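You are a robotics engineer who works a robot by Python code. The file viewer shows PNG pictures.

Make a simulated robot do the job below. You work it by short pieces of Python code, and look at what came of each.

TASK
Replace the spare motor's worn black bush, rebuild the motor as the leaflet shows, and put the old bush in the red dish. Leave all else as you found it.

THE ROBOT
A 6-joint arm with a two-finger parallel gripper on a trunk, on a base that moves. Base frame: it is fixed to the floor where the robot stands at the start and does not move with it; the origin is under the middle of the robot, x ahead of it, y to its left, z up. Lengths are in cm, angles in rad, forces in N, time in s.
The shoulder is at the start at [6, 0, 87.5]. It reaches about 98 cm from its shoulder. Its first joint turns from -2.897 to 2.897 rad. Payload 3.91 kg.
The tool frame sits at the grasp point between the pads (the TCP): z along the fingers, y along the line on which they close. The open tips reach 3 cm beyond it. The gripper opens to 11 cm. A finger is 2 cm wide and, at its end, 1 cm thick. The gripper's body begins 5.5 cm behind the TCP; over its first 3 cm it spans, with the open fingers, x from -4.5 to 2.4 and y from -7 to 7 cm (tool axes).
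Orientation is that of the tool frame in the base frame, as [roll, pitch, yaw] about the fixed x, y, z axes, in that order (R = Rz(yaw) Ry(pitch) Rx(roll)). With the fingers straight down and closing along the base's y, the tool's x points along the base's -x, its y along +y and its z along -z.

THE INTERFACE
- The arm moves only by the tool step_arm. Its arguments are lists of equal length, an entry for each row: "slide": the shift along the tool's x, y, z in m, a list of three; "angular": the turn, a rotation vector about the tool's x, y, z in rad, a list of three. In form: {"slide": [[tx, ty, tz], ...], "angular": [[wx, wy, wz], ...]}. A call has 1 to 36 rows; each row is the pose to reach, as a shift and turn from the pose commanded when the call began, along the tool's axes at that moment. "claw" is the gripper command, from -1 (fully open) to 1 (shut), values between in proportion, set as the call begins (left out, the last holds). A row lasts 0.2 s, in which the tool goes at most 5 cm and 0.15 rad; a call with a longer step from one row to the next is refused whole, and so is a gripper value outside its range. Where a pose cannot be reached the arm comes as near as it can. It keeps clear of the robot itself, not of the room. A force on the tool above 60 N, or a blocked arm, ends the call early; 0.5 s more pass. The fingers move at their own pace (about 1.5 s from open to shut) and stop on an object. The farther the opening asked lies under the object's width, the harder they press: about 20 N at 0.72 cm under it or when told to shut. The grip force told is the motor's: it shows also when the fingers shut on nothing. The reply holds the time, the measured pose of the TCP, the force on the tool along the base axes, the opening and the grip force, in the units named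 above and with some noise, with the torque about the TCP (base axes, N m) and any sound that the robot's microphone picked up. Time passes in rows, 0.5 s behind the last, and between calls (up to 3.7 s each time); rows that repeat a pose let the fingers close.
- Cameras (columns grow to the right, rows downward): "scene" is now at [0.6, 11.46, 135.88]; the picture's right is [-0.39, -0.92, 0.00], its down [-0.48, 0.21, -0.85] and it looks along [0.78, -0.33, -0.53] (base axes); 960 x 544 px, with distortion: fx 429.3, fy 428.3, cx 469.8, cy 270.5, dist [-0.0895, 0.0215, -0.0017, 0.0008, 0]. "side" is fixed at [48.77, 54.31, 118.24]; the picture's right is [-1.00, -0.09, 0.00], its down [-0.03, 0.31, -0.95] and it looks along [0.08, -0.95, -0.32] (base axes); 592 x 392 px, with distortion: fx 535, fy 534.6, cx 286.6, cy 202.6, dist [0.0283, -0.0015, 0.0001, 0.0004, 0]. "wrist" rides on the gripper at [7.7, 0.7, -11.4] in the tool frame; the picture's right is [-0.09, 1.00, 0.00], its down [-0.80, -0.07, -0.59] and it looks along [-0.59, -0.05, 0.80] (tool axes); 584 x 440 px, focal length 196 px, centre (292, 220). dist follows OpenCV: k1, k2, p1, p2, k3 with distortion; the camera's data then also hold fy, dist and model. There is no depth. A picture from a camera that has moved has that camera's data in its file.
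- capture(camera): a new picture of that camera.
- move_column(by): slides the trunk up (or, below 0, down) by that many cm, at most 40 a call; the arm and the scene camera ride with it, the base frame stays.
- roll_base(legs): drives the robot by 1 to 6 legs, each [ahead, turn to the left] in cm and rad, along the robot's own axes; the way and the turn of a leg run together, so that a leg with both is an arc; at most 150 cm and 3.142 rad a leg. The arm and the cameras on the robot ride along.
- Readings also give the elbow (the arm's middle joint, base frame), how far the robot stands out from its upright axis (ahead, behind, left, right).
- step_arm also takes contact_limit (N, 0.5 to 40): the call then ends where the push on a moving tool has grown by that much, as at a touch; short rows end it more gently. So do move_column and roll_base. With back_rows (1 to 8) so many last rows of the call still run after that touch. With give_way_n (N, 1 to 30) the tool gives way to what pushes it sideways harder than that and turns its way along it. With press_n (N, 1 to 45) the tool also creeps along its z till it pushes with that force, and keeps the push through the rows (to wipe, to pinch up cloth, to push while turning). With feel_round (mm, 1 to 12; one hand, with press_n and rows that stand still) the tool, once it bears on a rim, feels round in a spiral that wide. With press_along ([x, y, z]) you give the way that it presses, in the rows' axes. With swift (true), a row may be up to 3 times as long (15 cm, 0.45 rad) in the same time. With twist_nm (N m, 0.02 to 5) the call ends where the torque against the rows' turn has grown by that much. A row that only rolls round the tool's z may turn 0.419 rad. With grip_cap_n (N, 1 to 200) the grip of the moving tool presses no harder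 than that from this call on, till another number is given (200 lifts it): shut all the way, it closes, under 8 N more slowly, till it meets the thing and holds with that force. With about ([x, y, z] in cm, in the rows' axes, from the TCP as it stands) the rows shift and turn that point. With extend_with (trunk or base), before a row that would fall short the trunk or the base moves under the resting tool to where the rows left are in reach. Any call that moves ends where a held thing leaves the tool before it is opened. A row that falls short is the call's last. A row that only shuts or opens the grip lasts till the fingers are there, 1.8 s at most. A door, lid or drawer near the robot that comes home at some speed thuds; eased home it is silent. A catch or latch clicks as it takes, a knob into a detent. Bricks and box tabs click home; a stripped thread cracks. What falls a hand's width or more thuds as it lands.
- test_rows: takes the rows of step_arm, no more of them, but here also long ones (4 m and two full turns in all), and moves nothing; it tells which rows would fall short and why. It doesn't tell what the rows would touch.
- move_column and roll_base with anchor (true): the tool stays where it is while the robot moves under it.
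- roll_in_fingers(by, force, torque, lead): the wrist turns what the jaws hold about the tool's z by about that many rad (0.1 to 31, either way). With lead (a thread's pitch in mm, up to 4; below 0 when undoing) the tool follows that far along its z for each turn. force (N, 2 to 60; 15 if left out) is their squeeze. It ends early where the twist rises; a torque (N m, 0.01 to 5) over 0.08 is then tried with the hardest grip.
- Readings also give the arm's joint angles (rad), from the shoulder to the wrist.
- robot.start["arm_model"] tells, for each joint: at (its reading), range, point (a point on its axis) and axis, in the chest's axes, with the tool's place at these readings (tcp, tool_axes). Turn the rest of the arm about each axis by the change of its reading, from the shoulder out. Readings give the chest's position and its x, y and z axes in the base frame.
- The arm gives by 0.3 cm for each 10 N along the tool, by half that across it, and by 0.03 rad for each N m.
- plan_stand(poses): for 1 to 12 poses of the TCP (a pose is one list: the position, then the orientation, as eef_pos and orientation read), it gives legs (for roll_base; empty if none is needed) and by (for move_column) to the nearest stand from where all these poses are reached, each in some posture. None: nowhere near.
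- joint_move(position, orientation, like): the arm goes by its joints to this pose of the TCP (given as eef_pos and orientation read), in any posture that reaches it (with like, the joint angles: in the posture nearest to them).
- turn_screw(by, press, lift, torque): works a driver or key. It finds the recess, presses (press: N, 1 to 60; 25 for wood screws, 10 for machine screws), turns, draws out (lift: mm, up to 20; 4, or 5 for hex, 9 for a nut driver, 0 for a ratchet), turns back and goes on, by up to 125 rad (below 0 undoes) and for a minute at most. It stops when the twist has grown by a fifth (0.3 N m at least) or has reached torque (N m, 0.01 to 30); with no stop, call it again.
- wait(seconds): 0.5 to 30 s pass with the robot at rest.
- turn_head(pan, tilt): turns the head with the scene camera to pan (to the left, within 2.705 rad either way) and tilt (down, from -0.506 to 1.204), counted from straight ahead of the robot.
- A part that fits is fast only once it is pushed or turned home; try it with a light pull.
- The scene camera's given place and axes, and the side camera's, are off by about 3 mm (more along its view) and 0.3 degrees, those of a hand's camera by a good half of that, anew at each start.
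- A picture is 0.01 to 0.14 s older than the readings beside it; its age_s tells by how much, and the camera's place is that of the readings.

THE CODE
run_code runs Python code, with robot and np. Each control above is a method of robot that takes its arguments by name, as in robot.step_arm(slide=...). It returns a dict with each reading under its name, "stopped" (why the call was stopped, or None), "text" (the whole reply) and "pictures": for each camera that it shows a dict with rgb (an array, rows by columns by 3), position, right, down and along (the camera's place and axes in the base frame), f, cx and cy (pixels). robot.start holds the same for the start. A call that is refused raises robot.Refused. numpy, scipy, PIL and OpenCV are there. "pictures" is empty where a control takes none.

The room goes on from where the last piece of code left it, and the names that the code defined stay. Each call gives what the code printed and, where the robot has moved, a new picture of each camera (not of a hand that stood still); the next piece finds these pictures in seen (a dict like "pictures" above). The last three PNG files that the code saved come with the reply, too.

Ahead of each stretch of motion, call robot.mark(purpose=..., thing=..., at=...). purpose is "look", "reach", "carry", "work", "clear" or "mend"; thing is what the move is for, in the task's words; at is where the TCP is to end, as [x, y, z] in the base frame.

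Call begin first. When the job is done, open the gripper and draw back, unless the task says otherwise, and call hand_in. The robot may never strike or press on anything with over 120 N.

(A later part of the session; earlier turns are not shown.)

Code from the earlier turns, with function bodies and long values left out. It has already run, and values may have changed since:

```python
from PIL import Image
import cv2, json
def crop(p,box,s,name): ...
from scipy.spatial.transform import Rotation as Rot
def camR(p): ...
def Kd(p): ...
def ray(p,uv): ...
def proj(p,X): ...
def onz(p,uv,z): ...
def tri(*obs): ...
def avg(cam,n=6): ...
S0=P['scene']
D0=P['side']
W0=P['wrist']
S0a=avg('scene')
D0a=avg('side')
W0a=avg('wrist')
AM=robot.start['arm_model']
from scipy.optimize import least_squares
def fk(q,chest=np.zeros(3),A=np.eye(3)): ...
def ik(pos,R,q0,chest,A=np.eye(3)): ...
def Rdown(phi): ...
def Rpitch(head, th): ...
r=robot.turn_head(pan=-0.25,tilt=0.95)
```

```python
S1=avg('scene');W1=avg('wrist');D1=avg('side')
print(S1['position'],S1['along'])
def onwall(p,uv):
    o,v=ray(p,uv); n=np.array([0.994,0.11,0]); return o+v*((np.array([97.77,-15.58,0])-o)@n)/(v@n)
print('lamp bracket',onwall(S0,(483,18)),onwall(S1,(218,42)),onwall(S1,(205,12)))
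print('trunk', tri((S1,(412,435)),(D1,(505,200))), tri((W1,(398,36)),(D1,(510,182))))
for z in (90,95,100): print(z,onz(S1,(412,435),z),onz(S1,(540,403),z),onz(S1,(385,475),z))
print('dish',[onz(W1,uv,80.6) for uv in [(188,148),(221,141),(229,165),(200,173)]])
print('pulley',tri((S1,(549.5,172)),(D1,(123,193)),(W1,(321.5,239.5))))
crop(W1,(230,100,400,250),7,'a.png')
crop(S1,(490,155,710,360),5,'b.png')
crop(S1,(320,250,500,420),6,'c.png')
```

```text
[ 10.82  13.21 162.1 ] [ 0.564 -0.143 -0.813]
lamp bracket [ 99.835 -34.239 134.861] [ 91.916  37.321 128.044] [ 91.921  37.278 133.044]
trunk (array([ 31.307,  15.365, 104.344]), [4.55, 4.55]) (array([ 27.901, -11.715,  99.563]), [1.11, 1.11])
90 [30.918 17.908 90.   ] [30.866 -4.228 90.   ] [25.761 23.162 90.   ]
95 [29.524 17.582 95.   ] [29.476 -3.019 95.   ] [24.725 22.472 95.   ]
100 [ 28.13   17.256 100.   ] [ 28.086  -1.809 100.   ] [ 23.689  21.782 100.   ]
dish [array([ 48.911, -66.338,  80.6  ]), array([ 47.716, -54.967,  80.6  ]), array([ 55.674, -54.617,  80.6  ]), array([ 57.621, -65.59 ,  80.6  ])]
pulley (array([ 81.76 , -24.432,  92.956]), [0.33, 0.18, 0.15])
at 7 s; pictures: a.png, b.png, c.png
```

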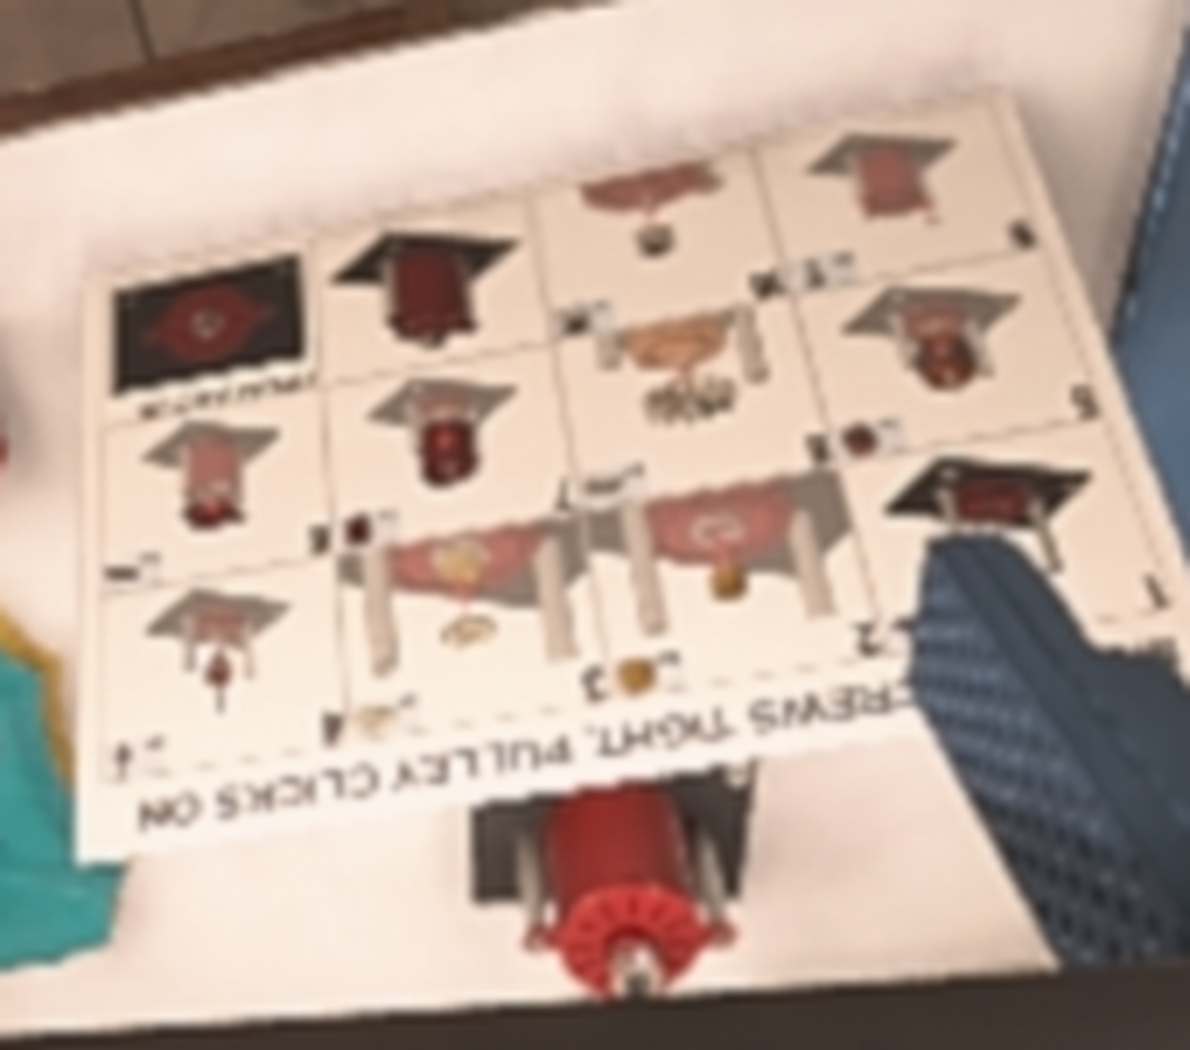

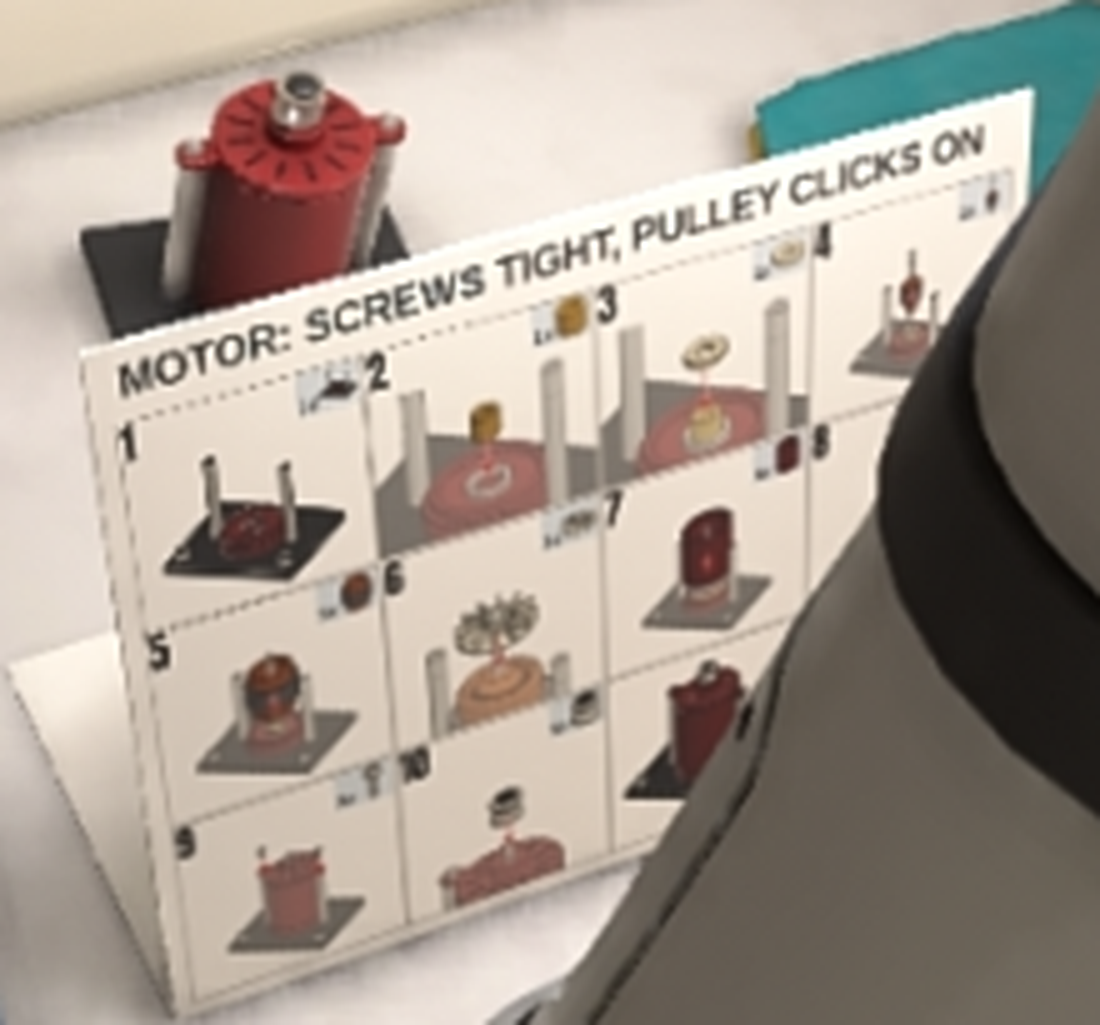

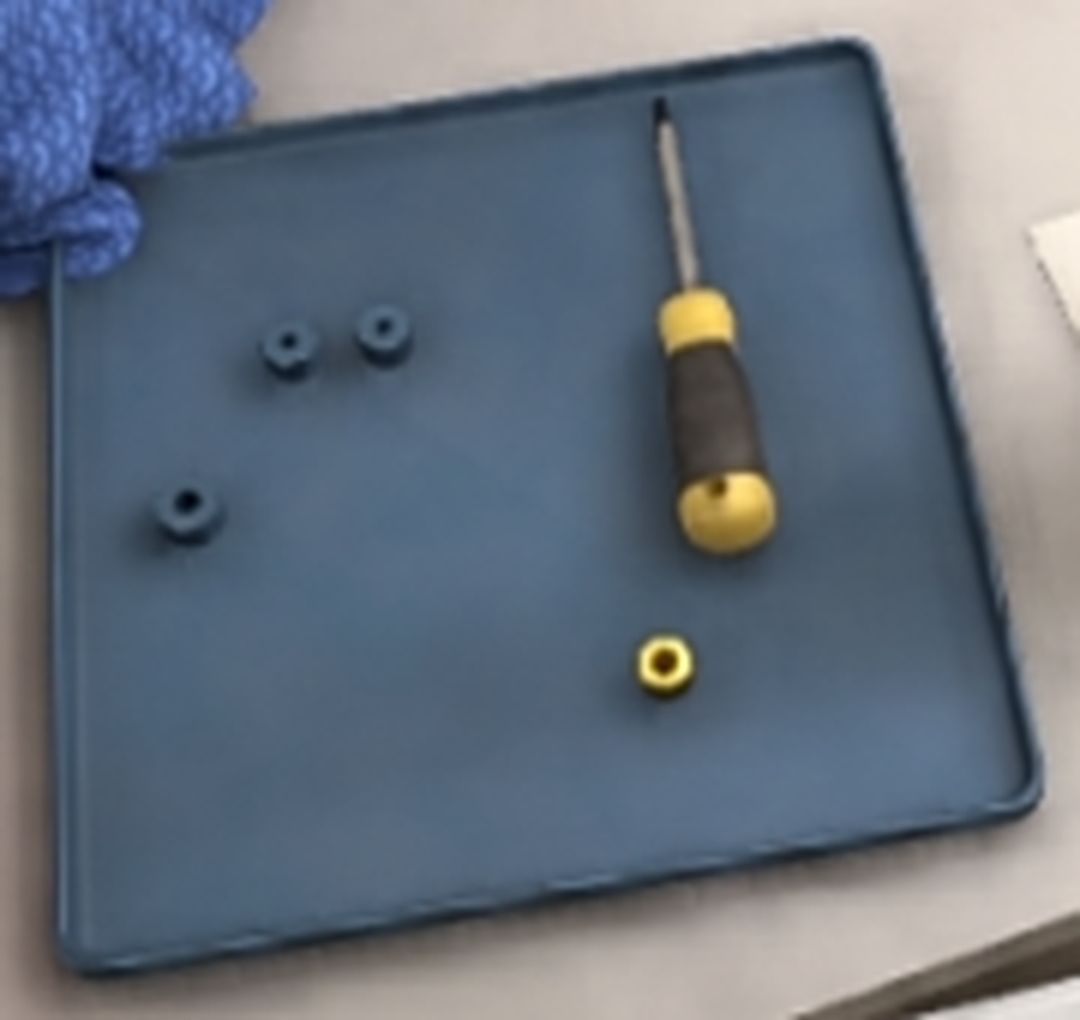

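```python
robot.mark(purpose='look',thing='headroom over the spare motor',at=[40.5,-31.7,134.6])
r=robot.turn_head(pan=0.0,tilt=0.62)
S2=avg('scene');print(S2['position'],S2['along'])
```

```text
[ 12.55  14.99 164.76] [ 0.813 -0.    -0.582]
at 9 s; pictures: scene, wrist, side
```

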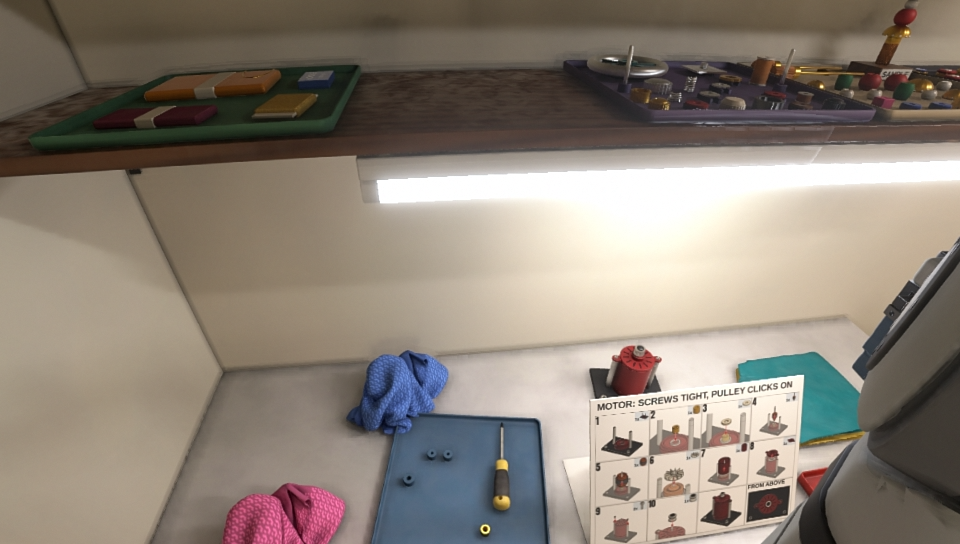

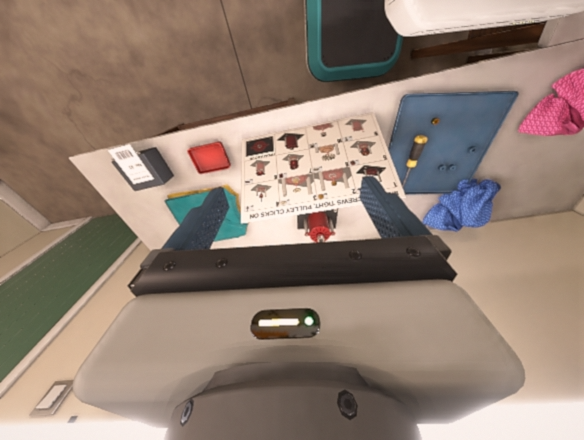

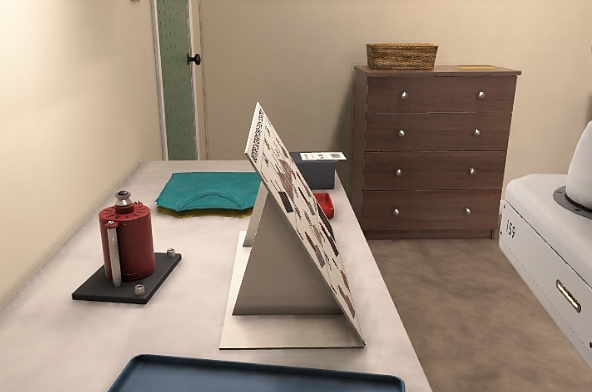

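```python
print('shelf back edge',[onwall(S2,uv) for uv in [(88,88),(420,69),(540,68)]])
print('wall line',[onz(S2,uv,78) for uv in [(224,371),(500,348),(845,315)]])
zs=onwall(S2,(420,69))[2]
print('shelf front top',[onz(S2,uv,zs) for uv in [(100,152),(400,135),(600,127),(900,122)]])
print('lamp',tri((S2,(380,203)),(S1,(237,42))),tri((S2,(363,203)),(S1,(217,44))),tri((S2,(377,180)),(S1,(222,11))))
for z in (134,136,138,140,142): print(z,[onz(S2,uv,z) for uv in [(380,203),(940,181)]], onz(W1,(80,418),z), onz(W1,(500,432),z))
crop(S2,(300,60,720,240),3,'a.png')
crop(W1,(0,330,584,440),2.4,'b.png')
crop(S2,(580,365,815,544),6,'c.png')
```

```text
shelf back edge [array([ 87.055,  81.245, 150.333]), array([ 93.421,  23.721, 150.55 ]), array([ 95.795,   2.265, 150.323])]
wall line [array([87.271, 80.981, 78.   ]), array([96.712,  6.554, 78.   ]), array([ 108.937, -104.936,   78.   ])]
shelf front top [array([ 53.449,  53.274, 150.55 ]), array([ 56.672,  22.227, 150.55 ]), array([ 59.666,   0.609, 150.55 ]), array([ 65.217, -40.523, 150.55 ])]
lamp (array([ 58.759,  25.685, 141.666]), [0.02, 0.02]) (array([ 58.012,  27.484, 142.075]), [0.07, 0.07]) (array([ 55.926,  25.089, 145.83 ]), [0.04, 0.04])
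134 [array([ 74.068,  29.256, 134.   ]), array([ 85.364, -77.055, 134.   ])] [ 109.648 -101.534  134.   ] [148.313  38.245 134.   ]
136 [array([ 70.068,  28.329, 136.   ]), array([ 80.63, -71.07, 136.  ])] [ 96.804 -89.742 136.   ] [129.014  26.702 136.   ]
138 [array([ 66.068,  27.401, 138.   ]), array([ 75.895, -65.086, 138.   ])] [ 83.959 -77.95  138.   ] [109.714  15.158 138.   ]
140 [array([ 62.068,  26.474, 140.   ]), array([ 71.161, -59.101, 140.   ])] [ 71.115 -66.158 140.   ] [ 90.415   3.615 140.   ]
142 [array([ 58.068,  25.546, 142.   ]), array([ 66.427, -53.116, 142.   ])] [ 58.27  -54.366 142.   ] [ 71.116  -7.929 142.   ]
at 9 s; pictures: a.png, b.png, c.png
```

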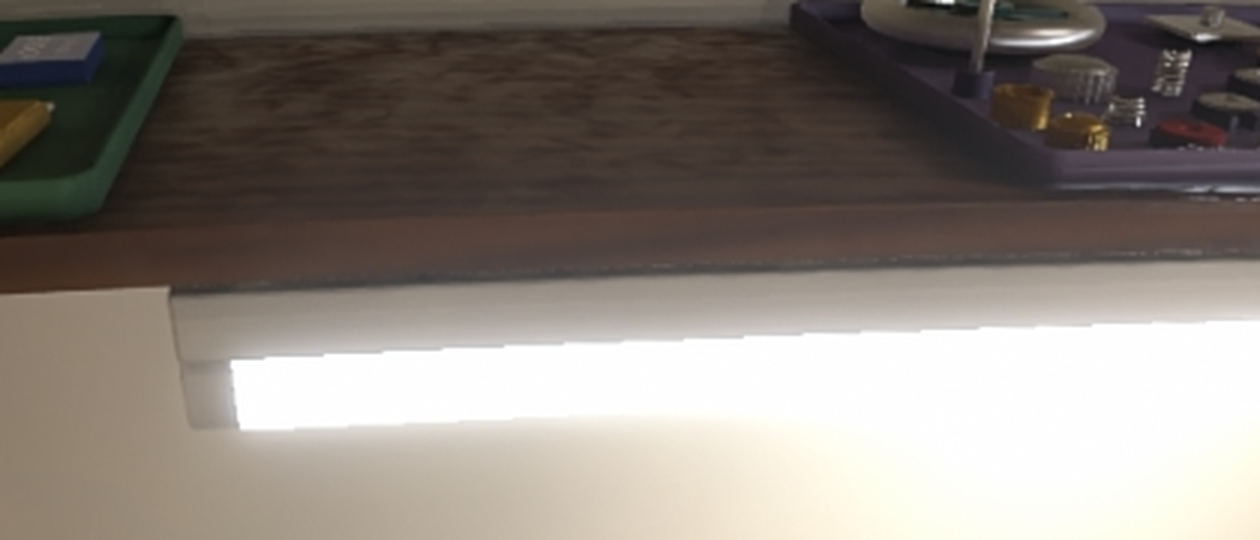

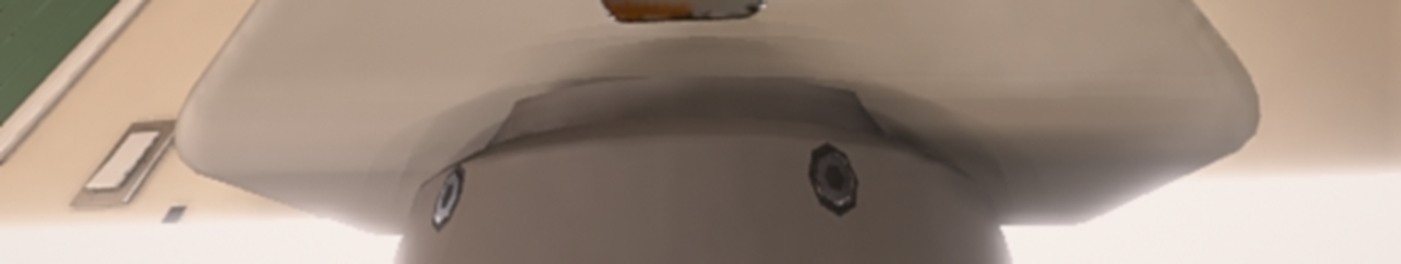

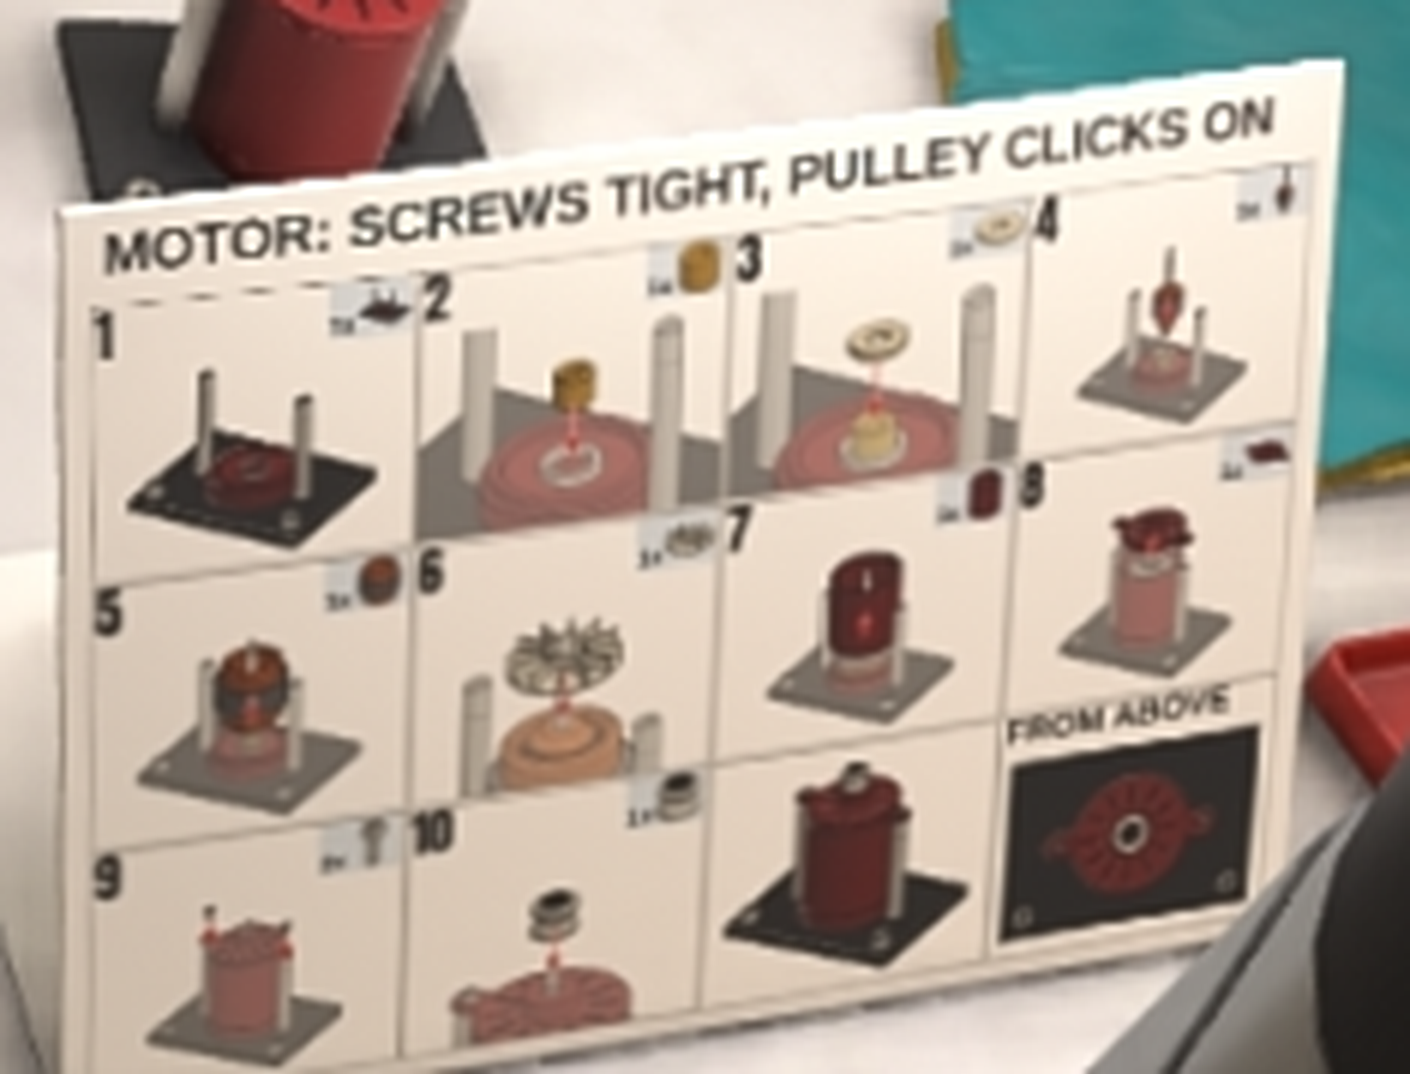

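```python
from scipy.spatial.transform import Slerp
from scipy.interpolate import CubicSpline
r=robot.capture(camera='side');print([k for k in r.keys()]);print(r['text'])
last={}
def upd(r):
    if 'eef_pos' in r: last.update(r)
    return r
# obstacle distance model
def seg_pts(a,b,n=12): return np.linspace(a,b,n)
def boxd(Pn,o,ex,lo,hi):
    ex=np.array([ex[0],ex[1],0.]);ex/=np.linalg.norm(ex);ey=np.array([-ex[1],ex[0],0]);L=np.stack([(Pn-o)@ex,(Pn-o)@ey,Pn[:,2]],1)
    return np.linalg.norm(np.maximum(np.maximum(np.array(lo)-L,L-np.array(hi)),0),axis=1)
LF=np.array([np.array([43.8,-7.07,78.3])*(1-b)+np.array([58.8,-5.5,104.35])*b+a*np.array([4.06,-42,0]) for a in np.linspace(0,1,43) for b in np.linspace(0,1,31)]+[np.array([62.7,-5,78.3])*(1-b)+np.array([56,-5.8,99])*b+a*np.array([4.06,-42,0]) for a in np.linspace(0,1,22) for b in np.linspace(0,1,15)])
from scipy.spatial import cKDTree
LFT=cKDTree(LF)
def clear(q,chest):
    p,R,J=fk(q,chest); out={}
    z=R[:,2];x=R[:,0];y=R[:,1]
    parts=[(seg_pts(J[1],J[3]),7.),(J[3][None],8.),(seg_pts(J[3],J[5],20),5.5),(J[5][None],6.),(seg_pts(J[5],p-12*z),4.8),(seg_pts(p-9*z-8*y-0.5*x,p-9*z+8*y-0.5*x),3.5),((p-12.5*z+8.5*x)[None],2.5),(seg_pts(p+2*z-5.8*y,p+2*z+5.8*y),1.2)]
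    Pn=np.vstack([a for a,b in parts]);rad=np.concatenate([np.full(len(a),b) for a,b in parts])
    out['leaflet']=np.min(LFT.query(Pn)[0]-rad)
    o=np.array([59.5,0.6,0]);ex=(0.993,0.118)
    out['lamp']=np.min(boxd(Pn,o,ex,[-0.5,-120,141.3],[6,29,150])-rad)
    out['shelf']=np.min(boxd(Pn,o,ex,[-0.5,-120,147.5],[40,90,170])-rad)
    out['wall']=np.min((np.array([97.77,-15.58,0])-Pn)@np.array([0.994,0.11,0])-rad)
    return {k:round(float(v),1) for k,v in out.items()}
for cz in (112,108,104,100):
  ch=np.array([11.37,0.07,cz]);print(cz)
  for nm,pos,R in [('motor low',[81.7,-24.5,83],Rdown(np.pi/2)),('motor hi',[81.7,-24.5,108],Rdown(np.pi/2)),('over leaflet',[62,-28,109],Rdown(2.5)),('dish',[53,-60.5,84],Rdown(np.pi/2)),('socket',[58,27.7,84],Rdown(np.pi/2)),('socket hi',[60,22,100],Rdown(np.pi/2)),('park',[84,-8,81],Rdown(np.pi/2)),('park hi',[82,5,100],Rdown(np.pi/2)),('driver',[54,9,80.8],Rpitch(-0.08,0.44)),('driver45',[54,9,81.5],Rpitch(-0.08,0.78))]:
    q,e=ik(np.array(pos,float),R,[0.3,0.8,0,1.2,0,1.0,1.0] if 'driver' not in nm else [-0.4,1.2,0,2.3,0.4,-1.5,-2.8],ch)
    print('  ',nm,q,round(e,2),clear(q,ch))
```

```text
['stopped', 'text', 'taken', 'pictures']
taken
112
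   motor low [0.365 1.16  0.    1.113 0.    0.868 1.206] 0.0 {'leaflet': 6.6, 'lamp': 10.4, 'shelf': 16.2, 'wall': 5.6}
   motor hi [0.365 0.844 0.    1.026 0.    1.272 1.206] 0.0 {'leaflet': 14.1, 'lamp': 2.7, 'shelf': 8.7, 'wall': 5.6}
   over leaflet [0.561 0.423 0.    1.737 0.    0.981 0.08 ] 0.0 {'leaflet': 1.5, 'lamp': 4.5, 'shelf': 9.6, 'wall': 27.6}
   dish [1.039 1.181 0.    1.034 0.    0.926 0.532] 0.0 {'leaflet': 3.5, 'lamp': 23.4, 'shelf': 27.2, 'wall': 38.0}
   socket [-0.597  0.801  0.     1.944 -0.     0.397  2.168] 0.0 {'leaflet': 26.6, 'lamp': 6.2, 'shelf': 9.1, 'wall': 23.4}
   socket hi [-0.475  0.458  0.     1.978 -0.     0.705  2.046] 0.0 {'leaflet': 23.8, 'lamp': 6.5, 'shelf': 10.9, 'wall': 22.0}
   park [0.121 1.154 0.    1.194 0.    0.793 1.45 ] 0.0 {'leaflet': 8.1, 'lamp': 9.1, 'shelf': 15.2, 'wall': 1.5}
   park hi [-0.076  0.806  0.     1.326  0.     1.01   1.647] 0.0 {'leaflet': 15.3, 'lamp': 2.8, 'shelf': 6.5, 'wall': 2.0}
   driver [-0.521  1.223  0.     2.525  0.539 -1.646 -2.812] 0.0 {'leaflet': 5.2, 'lamp': 12.0, 'shelf': 18.0, 'wall': 34.5}
   driver45 [-0.429  0.971  0.     2.569  0.389 -1.151 -2.934] 0.0 {'leaflet': 4.9, 'lamp': 4.6, 'shelf': 9.9, 'wall': 36.8}
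108
   motor low [0.365 1.092 0.    1.135 0.    0.915 1.206] 0.0 {'leaflet': 5.7, 'lamp': 12.1, 'shelf': 17.8, 'wall': 5.6}
   motor hi [0.365 0.823 0.    0.957 0.    1.362 1.206] 0.0 {'leaflet': 14.1, 'lamp': 4.9, 'shelf': 11.0, 'wall': 5.6}
   over leaflet [0.561 0.381 0.    1.685 0.    1.076 0.08 ] 0.0 {'leaflet': 1.5, 'lamp': 5.1, 'shelf': 10.6, 'wall': 27.6}
   dish [1.039 1.115 0.    1.054 0.    0.972 0.532] 0.0 {'leaflet': 3.5, 'lamp': 24.5, 'shelf': 28.5, 'wall': 38.0}
   socket [-0.597  0.713  0.     1.959 -0.     0.469  2.168] 0.0 {'leaflet': 26.3, 'lamp': 8.6, 'shelf': 11.5, 'wall': 23.4}
   socket hi [-0.475  0.392  0.     1.95   0.     0.8    2.046] 0.0 {'leaflet': 23.8, 'lamp': 8.2, 'shelf': 12.9, 'wall': 22.0}
   park [0.121 1.083 0.    1.221 0.    0.838 1.45 ] 0.0 {'leaflet': 7.1, 'lamp': 10.6, 'shelf': 16.7, 'wall': 1.5}
   park hi [-0.076  0.761  0.     1.294  0.     1.086  1.647] 0.0 {'leaflet': 15.3, 'lamp': 5.1, 'shelf': 9.2, 'wall': 2.0}
   driver [-0.521  1.097  0.     2.603  0.538 -1.605 -2.837] 0.0 {'leaflet': 5.2, 'lamp': 11.7, 'shelf': 17.6, 'wall': 36.0}
   driver45 [-0.429  0.828  0.     2.625  0.406 -1.07  -2.971] 0.0 {'leaflet': 4.9, 'lamp': 6.2, 'shelf': 10.7, 'wall': 37.1}
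104
   motor low [0.365 1.031 0.    1.143 0.    0.968 1.206] 0.0 {'leaflet': 4.7, 'lamp': 14.0, 'shelf': 19.8, 'wall': 5.6}
   motor hi [0.365 0.814 0.    0.865 0.    1.463 1.206] 0.0 {'leaflet': 14.1, 'lamp': 7.2, 'shelf': 13.0, 'wall': 5.6}
   over leaflet [0.561 0.347 0.    1.622 0.    1.173 0.08 ] 0.0 {'leaflet': 1.5, 'lamp': 5.7, 'shelf': 11.4, 'wall': 27.6}
   dish [1.039 1.056 0.    1.059 0.    1.026 0.532] 0.0 {'leaflet': 3.5, 'lamp': 25.9, 'shelf': 30.0, 'wall': 38.0}
   socket [-0.597  0.63   0.     1.963 -0.     0.548  2.168] 0.0 {'leaflet': 25.9, 'lamp': 11.2, 'shelf': 14.3, 'wall': 23.4}
   socket hi [-0.475  0.333  0.     1.91   0.     0.898  2.046] 0.0 {'leaflet': 23.8, 'lamp': 9.7, 'shelf': 14.8, 'wall': 22.0}
   park [0.121 1.017 0.    1.235 0.    0.89  1.45 ] 0.0 {'leaflet': 6.0, 'lamp': 12.5, 'shelf': 18.4, 'wall': 1.5}
   park hi [-0.076  0.723  0.     1.25   0.     1.168  1.647] 0.0 {'leaflet': 15.3, 'lamp': 7.5, 'shelf': 12.1, 'wall': 2.0}
   driver [-0.521  0.956  0.     2.672  0.538 -1.542 -2.874] 0.0 {'leaflet': 5.2, 'lamp': 11.7, 'shelf': 17.3, 'wall': 36.7}
   driver45 [-0.429  0.673  0.     2.667  0.434 -0.968 -3.025] 0.0 {'leaflet': 4.9, 'lamp': 9.0, 'shelf': 12.8, 'wall': 37.1}
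100
   motor low [0.365 0.975 0.    1.138 0.    1.029 1.206] 0.0 {'leaflet': 3.5, 'lamp': 16.2, 'shelf': 22.0, 'wall': 5.6}
   motor hi [0.365 0.823 0.    0.74  0.    1.578 1.206] 0.0 {'leaflet': 14.1, 'lamp': 8.8, 'shelf': 13.0, 'wall': 5.6}
   over leaflet [0.561 0.322 0.    1.547 0.    1.272 0.08 ] 0.0 {'leaflet': 1.5, 'lamp': 5.8, 'shelf': 12.0, 'wall': 27.6}
   dish [1.039 1.003 0.    1.051 0.    1.088 0.532] 0.0 {'leaflet': 3.5, 'lamp': 27.5, 'shelf': 31.8, 'wall': 38.0}
   socket [-0.597  0.552  0.     1.956 -0.     0.633  2.168] 0.0 {'leaflet': 25.5, 'lamp': 14.0, 'shelf': 17.2, 'wall': 23.4}
   socket hi [-0.475  0.283  0.     1.861  0.     0.998  2.046] 0.0 {'leaflet': 23.8, 'lamp': 11.1, 'shelf': 16.6, 'wall': 22.0}
   park [0.121 0.956 0.    1.237 0.    0.948 1.45 ] 0.0 {'leaflet': 4.6, 'lamp': 14.6, 'shelf': 20.5, 'wall': 1.5}
   park hi [-0.076  0.694  0.     1.192  0.     1.256  1.647] 0.0 {'leaflet': 15.3, 'lamp': 9.9, 'shelf': 15.1, 'wall': 2.0}
   driver [-0.521  0.797  0.     2.728  0.541 -1.455 -2.927] 0.0 {'leaflet': 5.2, 'lamp': 12.4, 'shelf': 17.6, 'wall': 36.7}
   driver45 [-0.429  0.51   0.     2.694  0.481 -0.846 -3.101] 0.0 {'leaflet': 4.9, 'lamp': 13.3, 'shelf': 16.4, 'wall': 37.1}
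at 9 s; pictures: none, as the robot has not moved
```

```python
def Rmeas(r): return Rot.from_euler('xyz',r['orientation']).as_matrix()
def claw(w): return float(np.clip(1-2*w/11.,-1,1))
def brief(r,tag=''):
    t=[l for l in r['text'].split('\n') if not l.startswith(('elbow','trunk travel','robot x','stands out','chest axes','head pan'))]
    print(tag,' | '.join(t))
st={'cmd':None}
def cur():
    return np.array(last['eef_pos'],float),Rmeas(last)
def plan(wps,start=None,v=4.0,w=0.13,blend=4.0,minrows=2,ease=3):
    """wps: list of (pos,R). Corner-rounded polyline, eased ends; returns list of (pos,R) rows."""
    p0,R0=start if start is not None else cur()
    Ps=[np.array(p0,float)]+[np.array(p,float) for p,_ in wps];Rs=[R0]+[R for _,R in wps]
    seg=[max(np.linalg.norm(Ps[i+1]-Ps[i])/v,Rot.from_matrix(Rs[i].T@Rs[i+1]).magnitude()/w,1e-3) for i in range(len(wps))]
    T=np.r_[0,np.cumsum(seg)];sl=Slerp(T,Rot.from_matrix(np.array(Rs)));Ps=np.array(Ps)
    lin=lambda t:np.array([np.interp(t,T,Ps[:,k]) for k in range(3)])
    def pos(t):
        for i in range(1,len(T)-1):
            b=min(blend/v,seg[i-1]/2,seg[i]/2)
            if abs(t-T[i])<b:
                s=(t-T[i]+b)/(2*b);return (1-s)**2*lin(T[i]-b)+2*s*(1-s)*Ps[i]+s*s*lin(T[i]+b)
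        return lin(t)
    n=minrows
    while True:
        k=np.arange(n)+0.5;vel=np.minimum(1,np.minimum(k,n-k)/ease+0.1)
        if vel.sum()>=T[-1]: break
        n+=1
    ts=np.minimum(np.cumsum(vel)/vel.sum()*T[-1],T[-1])
    return [(pos(t),sl(t).as_matrix()) for t in ts]
def torows(rows,start=None):
    p0,R0=start if start is not None else cur()
    return dict(slide=[(R0.T@(p-p0)/100).tolist() for p,R in rows],angular=[Rot.from_matrix(R0.T@R).as_rotvec().tolist() for p,R in rows])
def check(rows,q0=None,chest=None,verbose=False):
    q=np.array(last['joint angles'] if q0 is None else q0);ch=np.array(last['chest position'] if chest is None else chest);m={};qs=[];em=0
    for p,R in rows:
        q,e=ik(p,R,q,ch);c=clear(q,ch);qs.append(q);em=max(em,e)
        if verbose: print(p,q,round(e,2),c)
        for k,v_ in c.items(): m[k]=min(m.get(k,99),v_)
    qs=np.array(qs);m['err']=round(em,2);m['dq']=round(float(np.abs(np.diff(qs,axis=0)).max()),2) if len(qs)>1 else 0;m['q4max']=round(float(qs[:,3].max()),2);m['q7']=(round(float(qs[:,6].min()),2),round(float(qs[:,6].max()),2));m['n']=len(rows)
    return m
def run(rows,width=None,show=True,start=None,**kw):
    s=start if start is not None else cur()
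    for i in range(0,len(rows),36):
        a=torows(rows[i:i+36],s)
        if width is not None: a['claw']=claw(width)
        r=upd(robot.step_arm(**a,**kw));s=rows[min(i+35,len(rows)-1)]
        if r['stopped']: break
    st['cmd']=rows[-1] if not r['stopped'] else None
    if show:
        p,R=cur();brief(r);print('   miss',p-rows[-1][0],Rot.from_matrix(R@rows[-1][1].T).as_rotvec(),'stopped:',r['stopped'])
    return r
def go(wps,width=None,v=4.0,w=0.13,blend=4.0,minrows=2,safe=1.0,hold=0,**kw):
    rows=plan(wps,v=v,w=w,blend=blend,minrows=minrows);m=check(rows);print(m)
    assert min(m['leaflet'],m['lamp'],m['shelf'],m['wall'])>=safe and m['err']<0.3,'clearance'
    return run(rows+[rows[-1]]*hold,width,**kw)
st0=(np.array([40.48,-31.71,129.6]),Rdown(np.pi))
rows=plan([([50,-30,113],Rdown(np.pi)),([62,-27.5,110],Rdown(np.pi)),([72,-25.5,108.5],Rdown(np.pi)),([79,-24.7,103],Rdown(np.pi-0.2))],start=st0)
print(check(rows,q0=[0.941,-0.045,0,1.77,0,1.417,-0.941],chest=[11.38,0.07,112],verbose=True))
```

```text
[ 40.976 -31.621 128.735] [ 0.931 -0.033  0.     1.784  0.     1.391 -0.931] 0.0 {'leaflet': 28.6, 'lamp': 15.7, 'shelf': 15.7, 'wall': 52.2}
[ 42.093 -31.42  126.788] [ 0.905 -0.016  0.     1.817  0.     1.34  -0.905] 0.0 {'leaflet': 26.4, 'lamp': 14.6, 'shelf': 14.6, 'wall': 51.1}
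[ 43.83  -31.108 123.759] [ 0.867  0.018  0.     1.863  0.     1.261 -0.867] 0.0 {'leaflet': 23.0, 'lamp': 12.8, 'shelf': 13.1, 'wall': 49.3}
[ 45.691 -30.774 120.514] [ 0.828  0.062  0.     1.902  0.     1.177 -0.828] 0.0 {'leaflet': 19.4, 'lamp': 10.9, 'shelf': 12.1, 'wall': 47.4}
[ 47.552 -30.44  117.269] [ 0.791  0.113  0.     1.933  0.     1.096 -0.791] 0.0 {'leaflet': 15.8, 'lamp': 9.4, 'shelf': 11.9, 'wall': 45.6}
[ 49.638 -30.051 114.334] [ 0.751  0.171  0.     1.945  0.     1.026 -0.751] 0.0 {'leaflet': 12.3, 'lamp': 8.4, 'shelf': 12.1, 'wall': 43.4}
[ 52.503 -29.477 112.469] [ 0.699  0.232  0.     1.919  0.     0.991 -0.699] 0.0 {'leaflet': 8.9, 'lamp': 7.0, 'shelf': 11.6, 'wall': 40.5}
[ 56.016 -28.747 111.496] [ 0.641  0.295  0.     1.859  0.     0.988 -0.641] 0.0 {'leaflet': 5.6, 'lamp': 5.3, 'shelf': 10.8, 'wall': 37.0}
[ 59.59  -28.003 110.616] [ 0.587  0.36   0.     1.788  0.     0.994 -0.587] 0.0 {'leaflet': 3.2, 'lamp': 4.5, 'shelf': 9.6, 'wall': 33.3}
[ 63.191 -27.266 109.867] [ 0.538  0.427  0.     1.705  0.     1.01  -0.538] 0.0 {'leaflet': 2.7, 'lamp': 3.3, 'shelf': 8.6, 'wall': 29.7}
[ 66.826 -26.535 109.276] [ 0.494  0.497  0.     1.609  0.     1.036 -0.493] 0.0 {'leaflet': 5.0, 'lamp': 2.3, 'shelf': 7.7, 'wall': 26.0}
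[ 70.401 -25.844 108.557] [ 0.455  0.571  0.     1.504  0.     1.066 -0.454] 0.0 {'leaflet': 8.1, 'lamp': 1.8, 'shelf': 7.3, 'wall': 22.3}
[ 73.667 -25.327 107.062] [ 0.424  0.652  0.     1.405  0.     1.084 -0.375] 0.0 {'leaflet': 10.9, 'lamp': 2.1, 'shelf': 7.6, 'wall': 19.0}
[ 76.451 -24.991 105.003] [ 0.401  0.734  0.     1.316  0.     1.092 -0.274] 0.0 {'leaflet': 12.6, 'lamp': 3.0, 'shelf': 8.6, 'wall': 16.2}
[ 78.216 -24.79  103.616] [ 0.388  0.789  0.     1.253  0.     1.1   -0.21 ] 0.0 {'leaflet': 12.5, 'lamp': 3.7, 'shelf': 9.4, 'wall': 14.2}
[ 79.  -24.7 103. ] [ 0.382  0.814  0.     1.223  0.     1.105 -0.182] 0.0 {'leaflet': 12.6, 'lamp': 4.1, 'shelf': 9.3, 'wall': 13.2}
{'leaflet': 2.7, 'lamp': 1.8, 'shelf': 7.3, 'wall': 13.2, 'err': 0.0, 'dq': 0.1, 'q4max': 1.94, 'q7': (-0.93, -0.18), 'n': 16}
at 9 s; pictures: none, as the robot has not moved
```

```python
robot.mark(purpose='reach',thing='pulley of the spare motor',at=[80,-24.6,102])
upd(robot.turn_head(pan=-0.2,tilt=0.8))
r=upd(robot.move_column(by=-9));brief(r)
r=go([([50,-30,112.5],Rdown(np.pi)),([62,-27.5,109.8],Rdown(np.pi)),([71,-25.5,107.5],Rdown(np.pi)),([80,-24.6,102],Rdown(np.pi-0.1))],width=6.0)
```

```text
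time_s: 11.3 | eef_pos: [40.45, -31.64, 125.73] | orientation: [-3.141, 0.0, 3.14] | force: [-0.4, -1.6, -0.5] | moment: [-0.01, 0.01, 0.01] | grip_width: 11.0 | grip_force: 0.1 | joint angles: [0.942, -0.045, 0.0, 1.766, 0.0, 1.419, -0.941] | chest position: [11.44, -0.06, 107.97]
{'leaflet': 2.4, 'lamp': 3.7, 'shelf': 9.3, 'wall': 12.7, 'err': 0.0, 'dq': 0.1, 'q4max': 1.89, 'q7': (-0.93, -0.27), 'n': 15}
 time_s: 14.7 | eef_pos: [80.02, -24.5, 102.09] | orientation: [-3.138, -0.001, 3.042] | force: [-0.4, 0.4, 0.7] | moment: [-0.02, -0.01, -0.01] | grip_width: 6.02 | grip_force: 0.0 | joint angles: [0.372, 0.805, 0.0, 1.152, -0.003, 1.183, -0.271] | joints allow a turn about the tool's z of: [3.142, -2.618] | chest position: [11.46, -0.06, 107.97]
   miss [0.02 0.1  0.09] [-0.003  0.001  0.   ] stopped: None
at 15 s; pictures: scene, wrist, side
```

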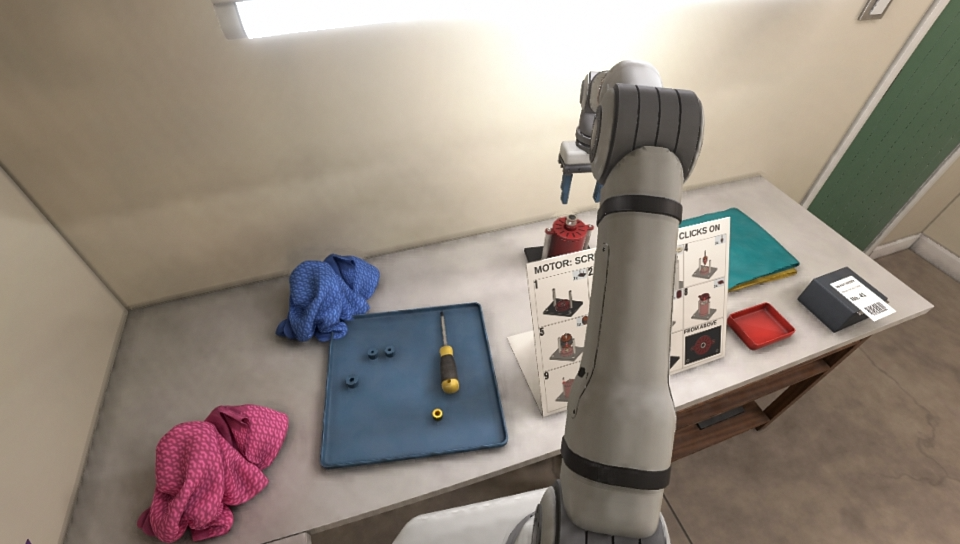

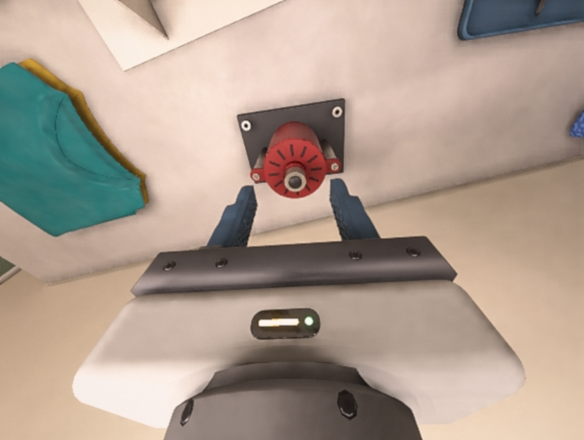

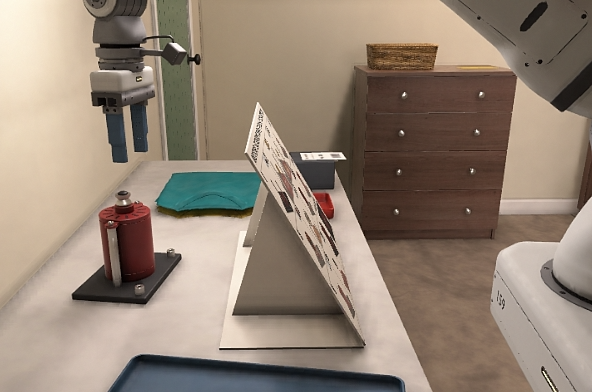

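```python
def avg(cam,n=8):
    ps=[robot.capture(camera=cam)['pictures'][cam] for i in range(n)]
    p=dict(ps[-1]);p['rgbf']=np.mean([np.asarray(q['rgb'],np.float32) for q in ps],0);p['rgb']=np.clip(p['rgbf']+0.5,0,255).astype(np.uint8)
    p['sd']=np.std([q['position'] for q in ps],0)
    for k in ('position','right','down','along'): p[k]=np.mean([q[k] for q in ps],0)
    p['tcp']=cur()
    return p
from PIL import ImageDraw
def zoom(p,c,half,s,name=None,marks=(),lines=(),grid=0,gamma=1.0):
    hx,hy=(half,half) if np.isscalar(half) else half
    x0,y0=int(round(c[0]-hx)),int(round(c[1]-hy));W,H=int(2*hx*s),int(2*hy*s)
    src=p.get('rgbf',p['rgb']).astype(np.float32)
    M=np.array([[1/s,0,x0+0.5/s-0.5],[0,1/s,y0+0.5/s-0.5]])
    im=cv2.warpAffine(src,M,(W,H),flags=cv2.INTER_CUBIC|cv2.WARP_INVERSE_MAP)
    im=255*(np.clip(im,0,255)/255)**gamma
    im=Image.fromarray(im.astype(np.uint8));d=ImageDraw.Draw(im)
    f=lambda u:((u[0]+PO-x0+0.5)*s-0.5,(u[1]+PO-y0+0.5)*s-0.5)
    if grid:
        for u in range((x0//grid+1)*grid,int(x0+2*hx),grid): d.line([(f((u,0))[0],0),(f((u,0))[0],8)],fill=(0,255,255));d.text((f((u,0))[0]+2,8),str(u),fill=(0,255,255))
        for v in range((y0//grid+1)*grid,int(y0+2*hy),grid): d.line([(0,f((0,v))[1]),(8,f((0,v))[1])],fill=(0,255,255));d.text((10,f((0,v))[1]-5),str(v),fill=(0,255,255))
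    for m in marks:
        x,y=f(m);d.line([(x-6,y),(x+6,y)],fill=(0,255,0));d.line([(x,y-6),(x,y+6)],fill=(0,255,0))
    for L in lines:
        for u in L: x,y=f(u);d.ellipse([x-1,y-1,x+1,y+1],fill=(0,255,0))
    if name: im.save(name);print(name,'origin',x0,y0,'scale',s)
    return im
PO=0.0
W2=avg('wrist');D2=avg('side');S3=avg('scene')
print(W2['position'],W2['sd'],W2['f'])
zoom(W2,(293,160),(65,70),9,'a.png',grid=10)
p,R=cur()
tips=[p+R@np.array([sx,sy*3.0,3]) for sx in (-1,1) for sy in (-1,1)]
zoom(D2,(140,130),(70,110),5,'b.png',marks=proj(D2,tips),grid=10)
zoom(S3,(620,160),(100,110),5,'c.png',marks=proj(S3,tips+fk(last['joint angles'],np.array(last['chest position']))[2][3:6]),grid=10)
```

```text
[ 72.43 -23.   113.31] [0. 0. 0.] 196.4
a.png origin 228 90 scale 9
b.png origin 70 20 scale 5
c.png origin 520 50 scale 5
at 15 s; pictures: a.png, b.png, c.png
```

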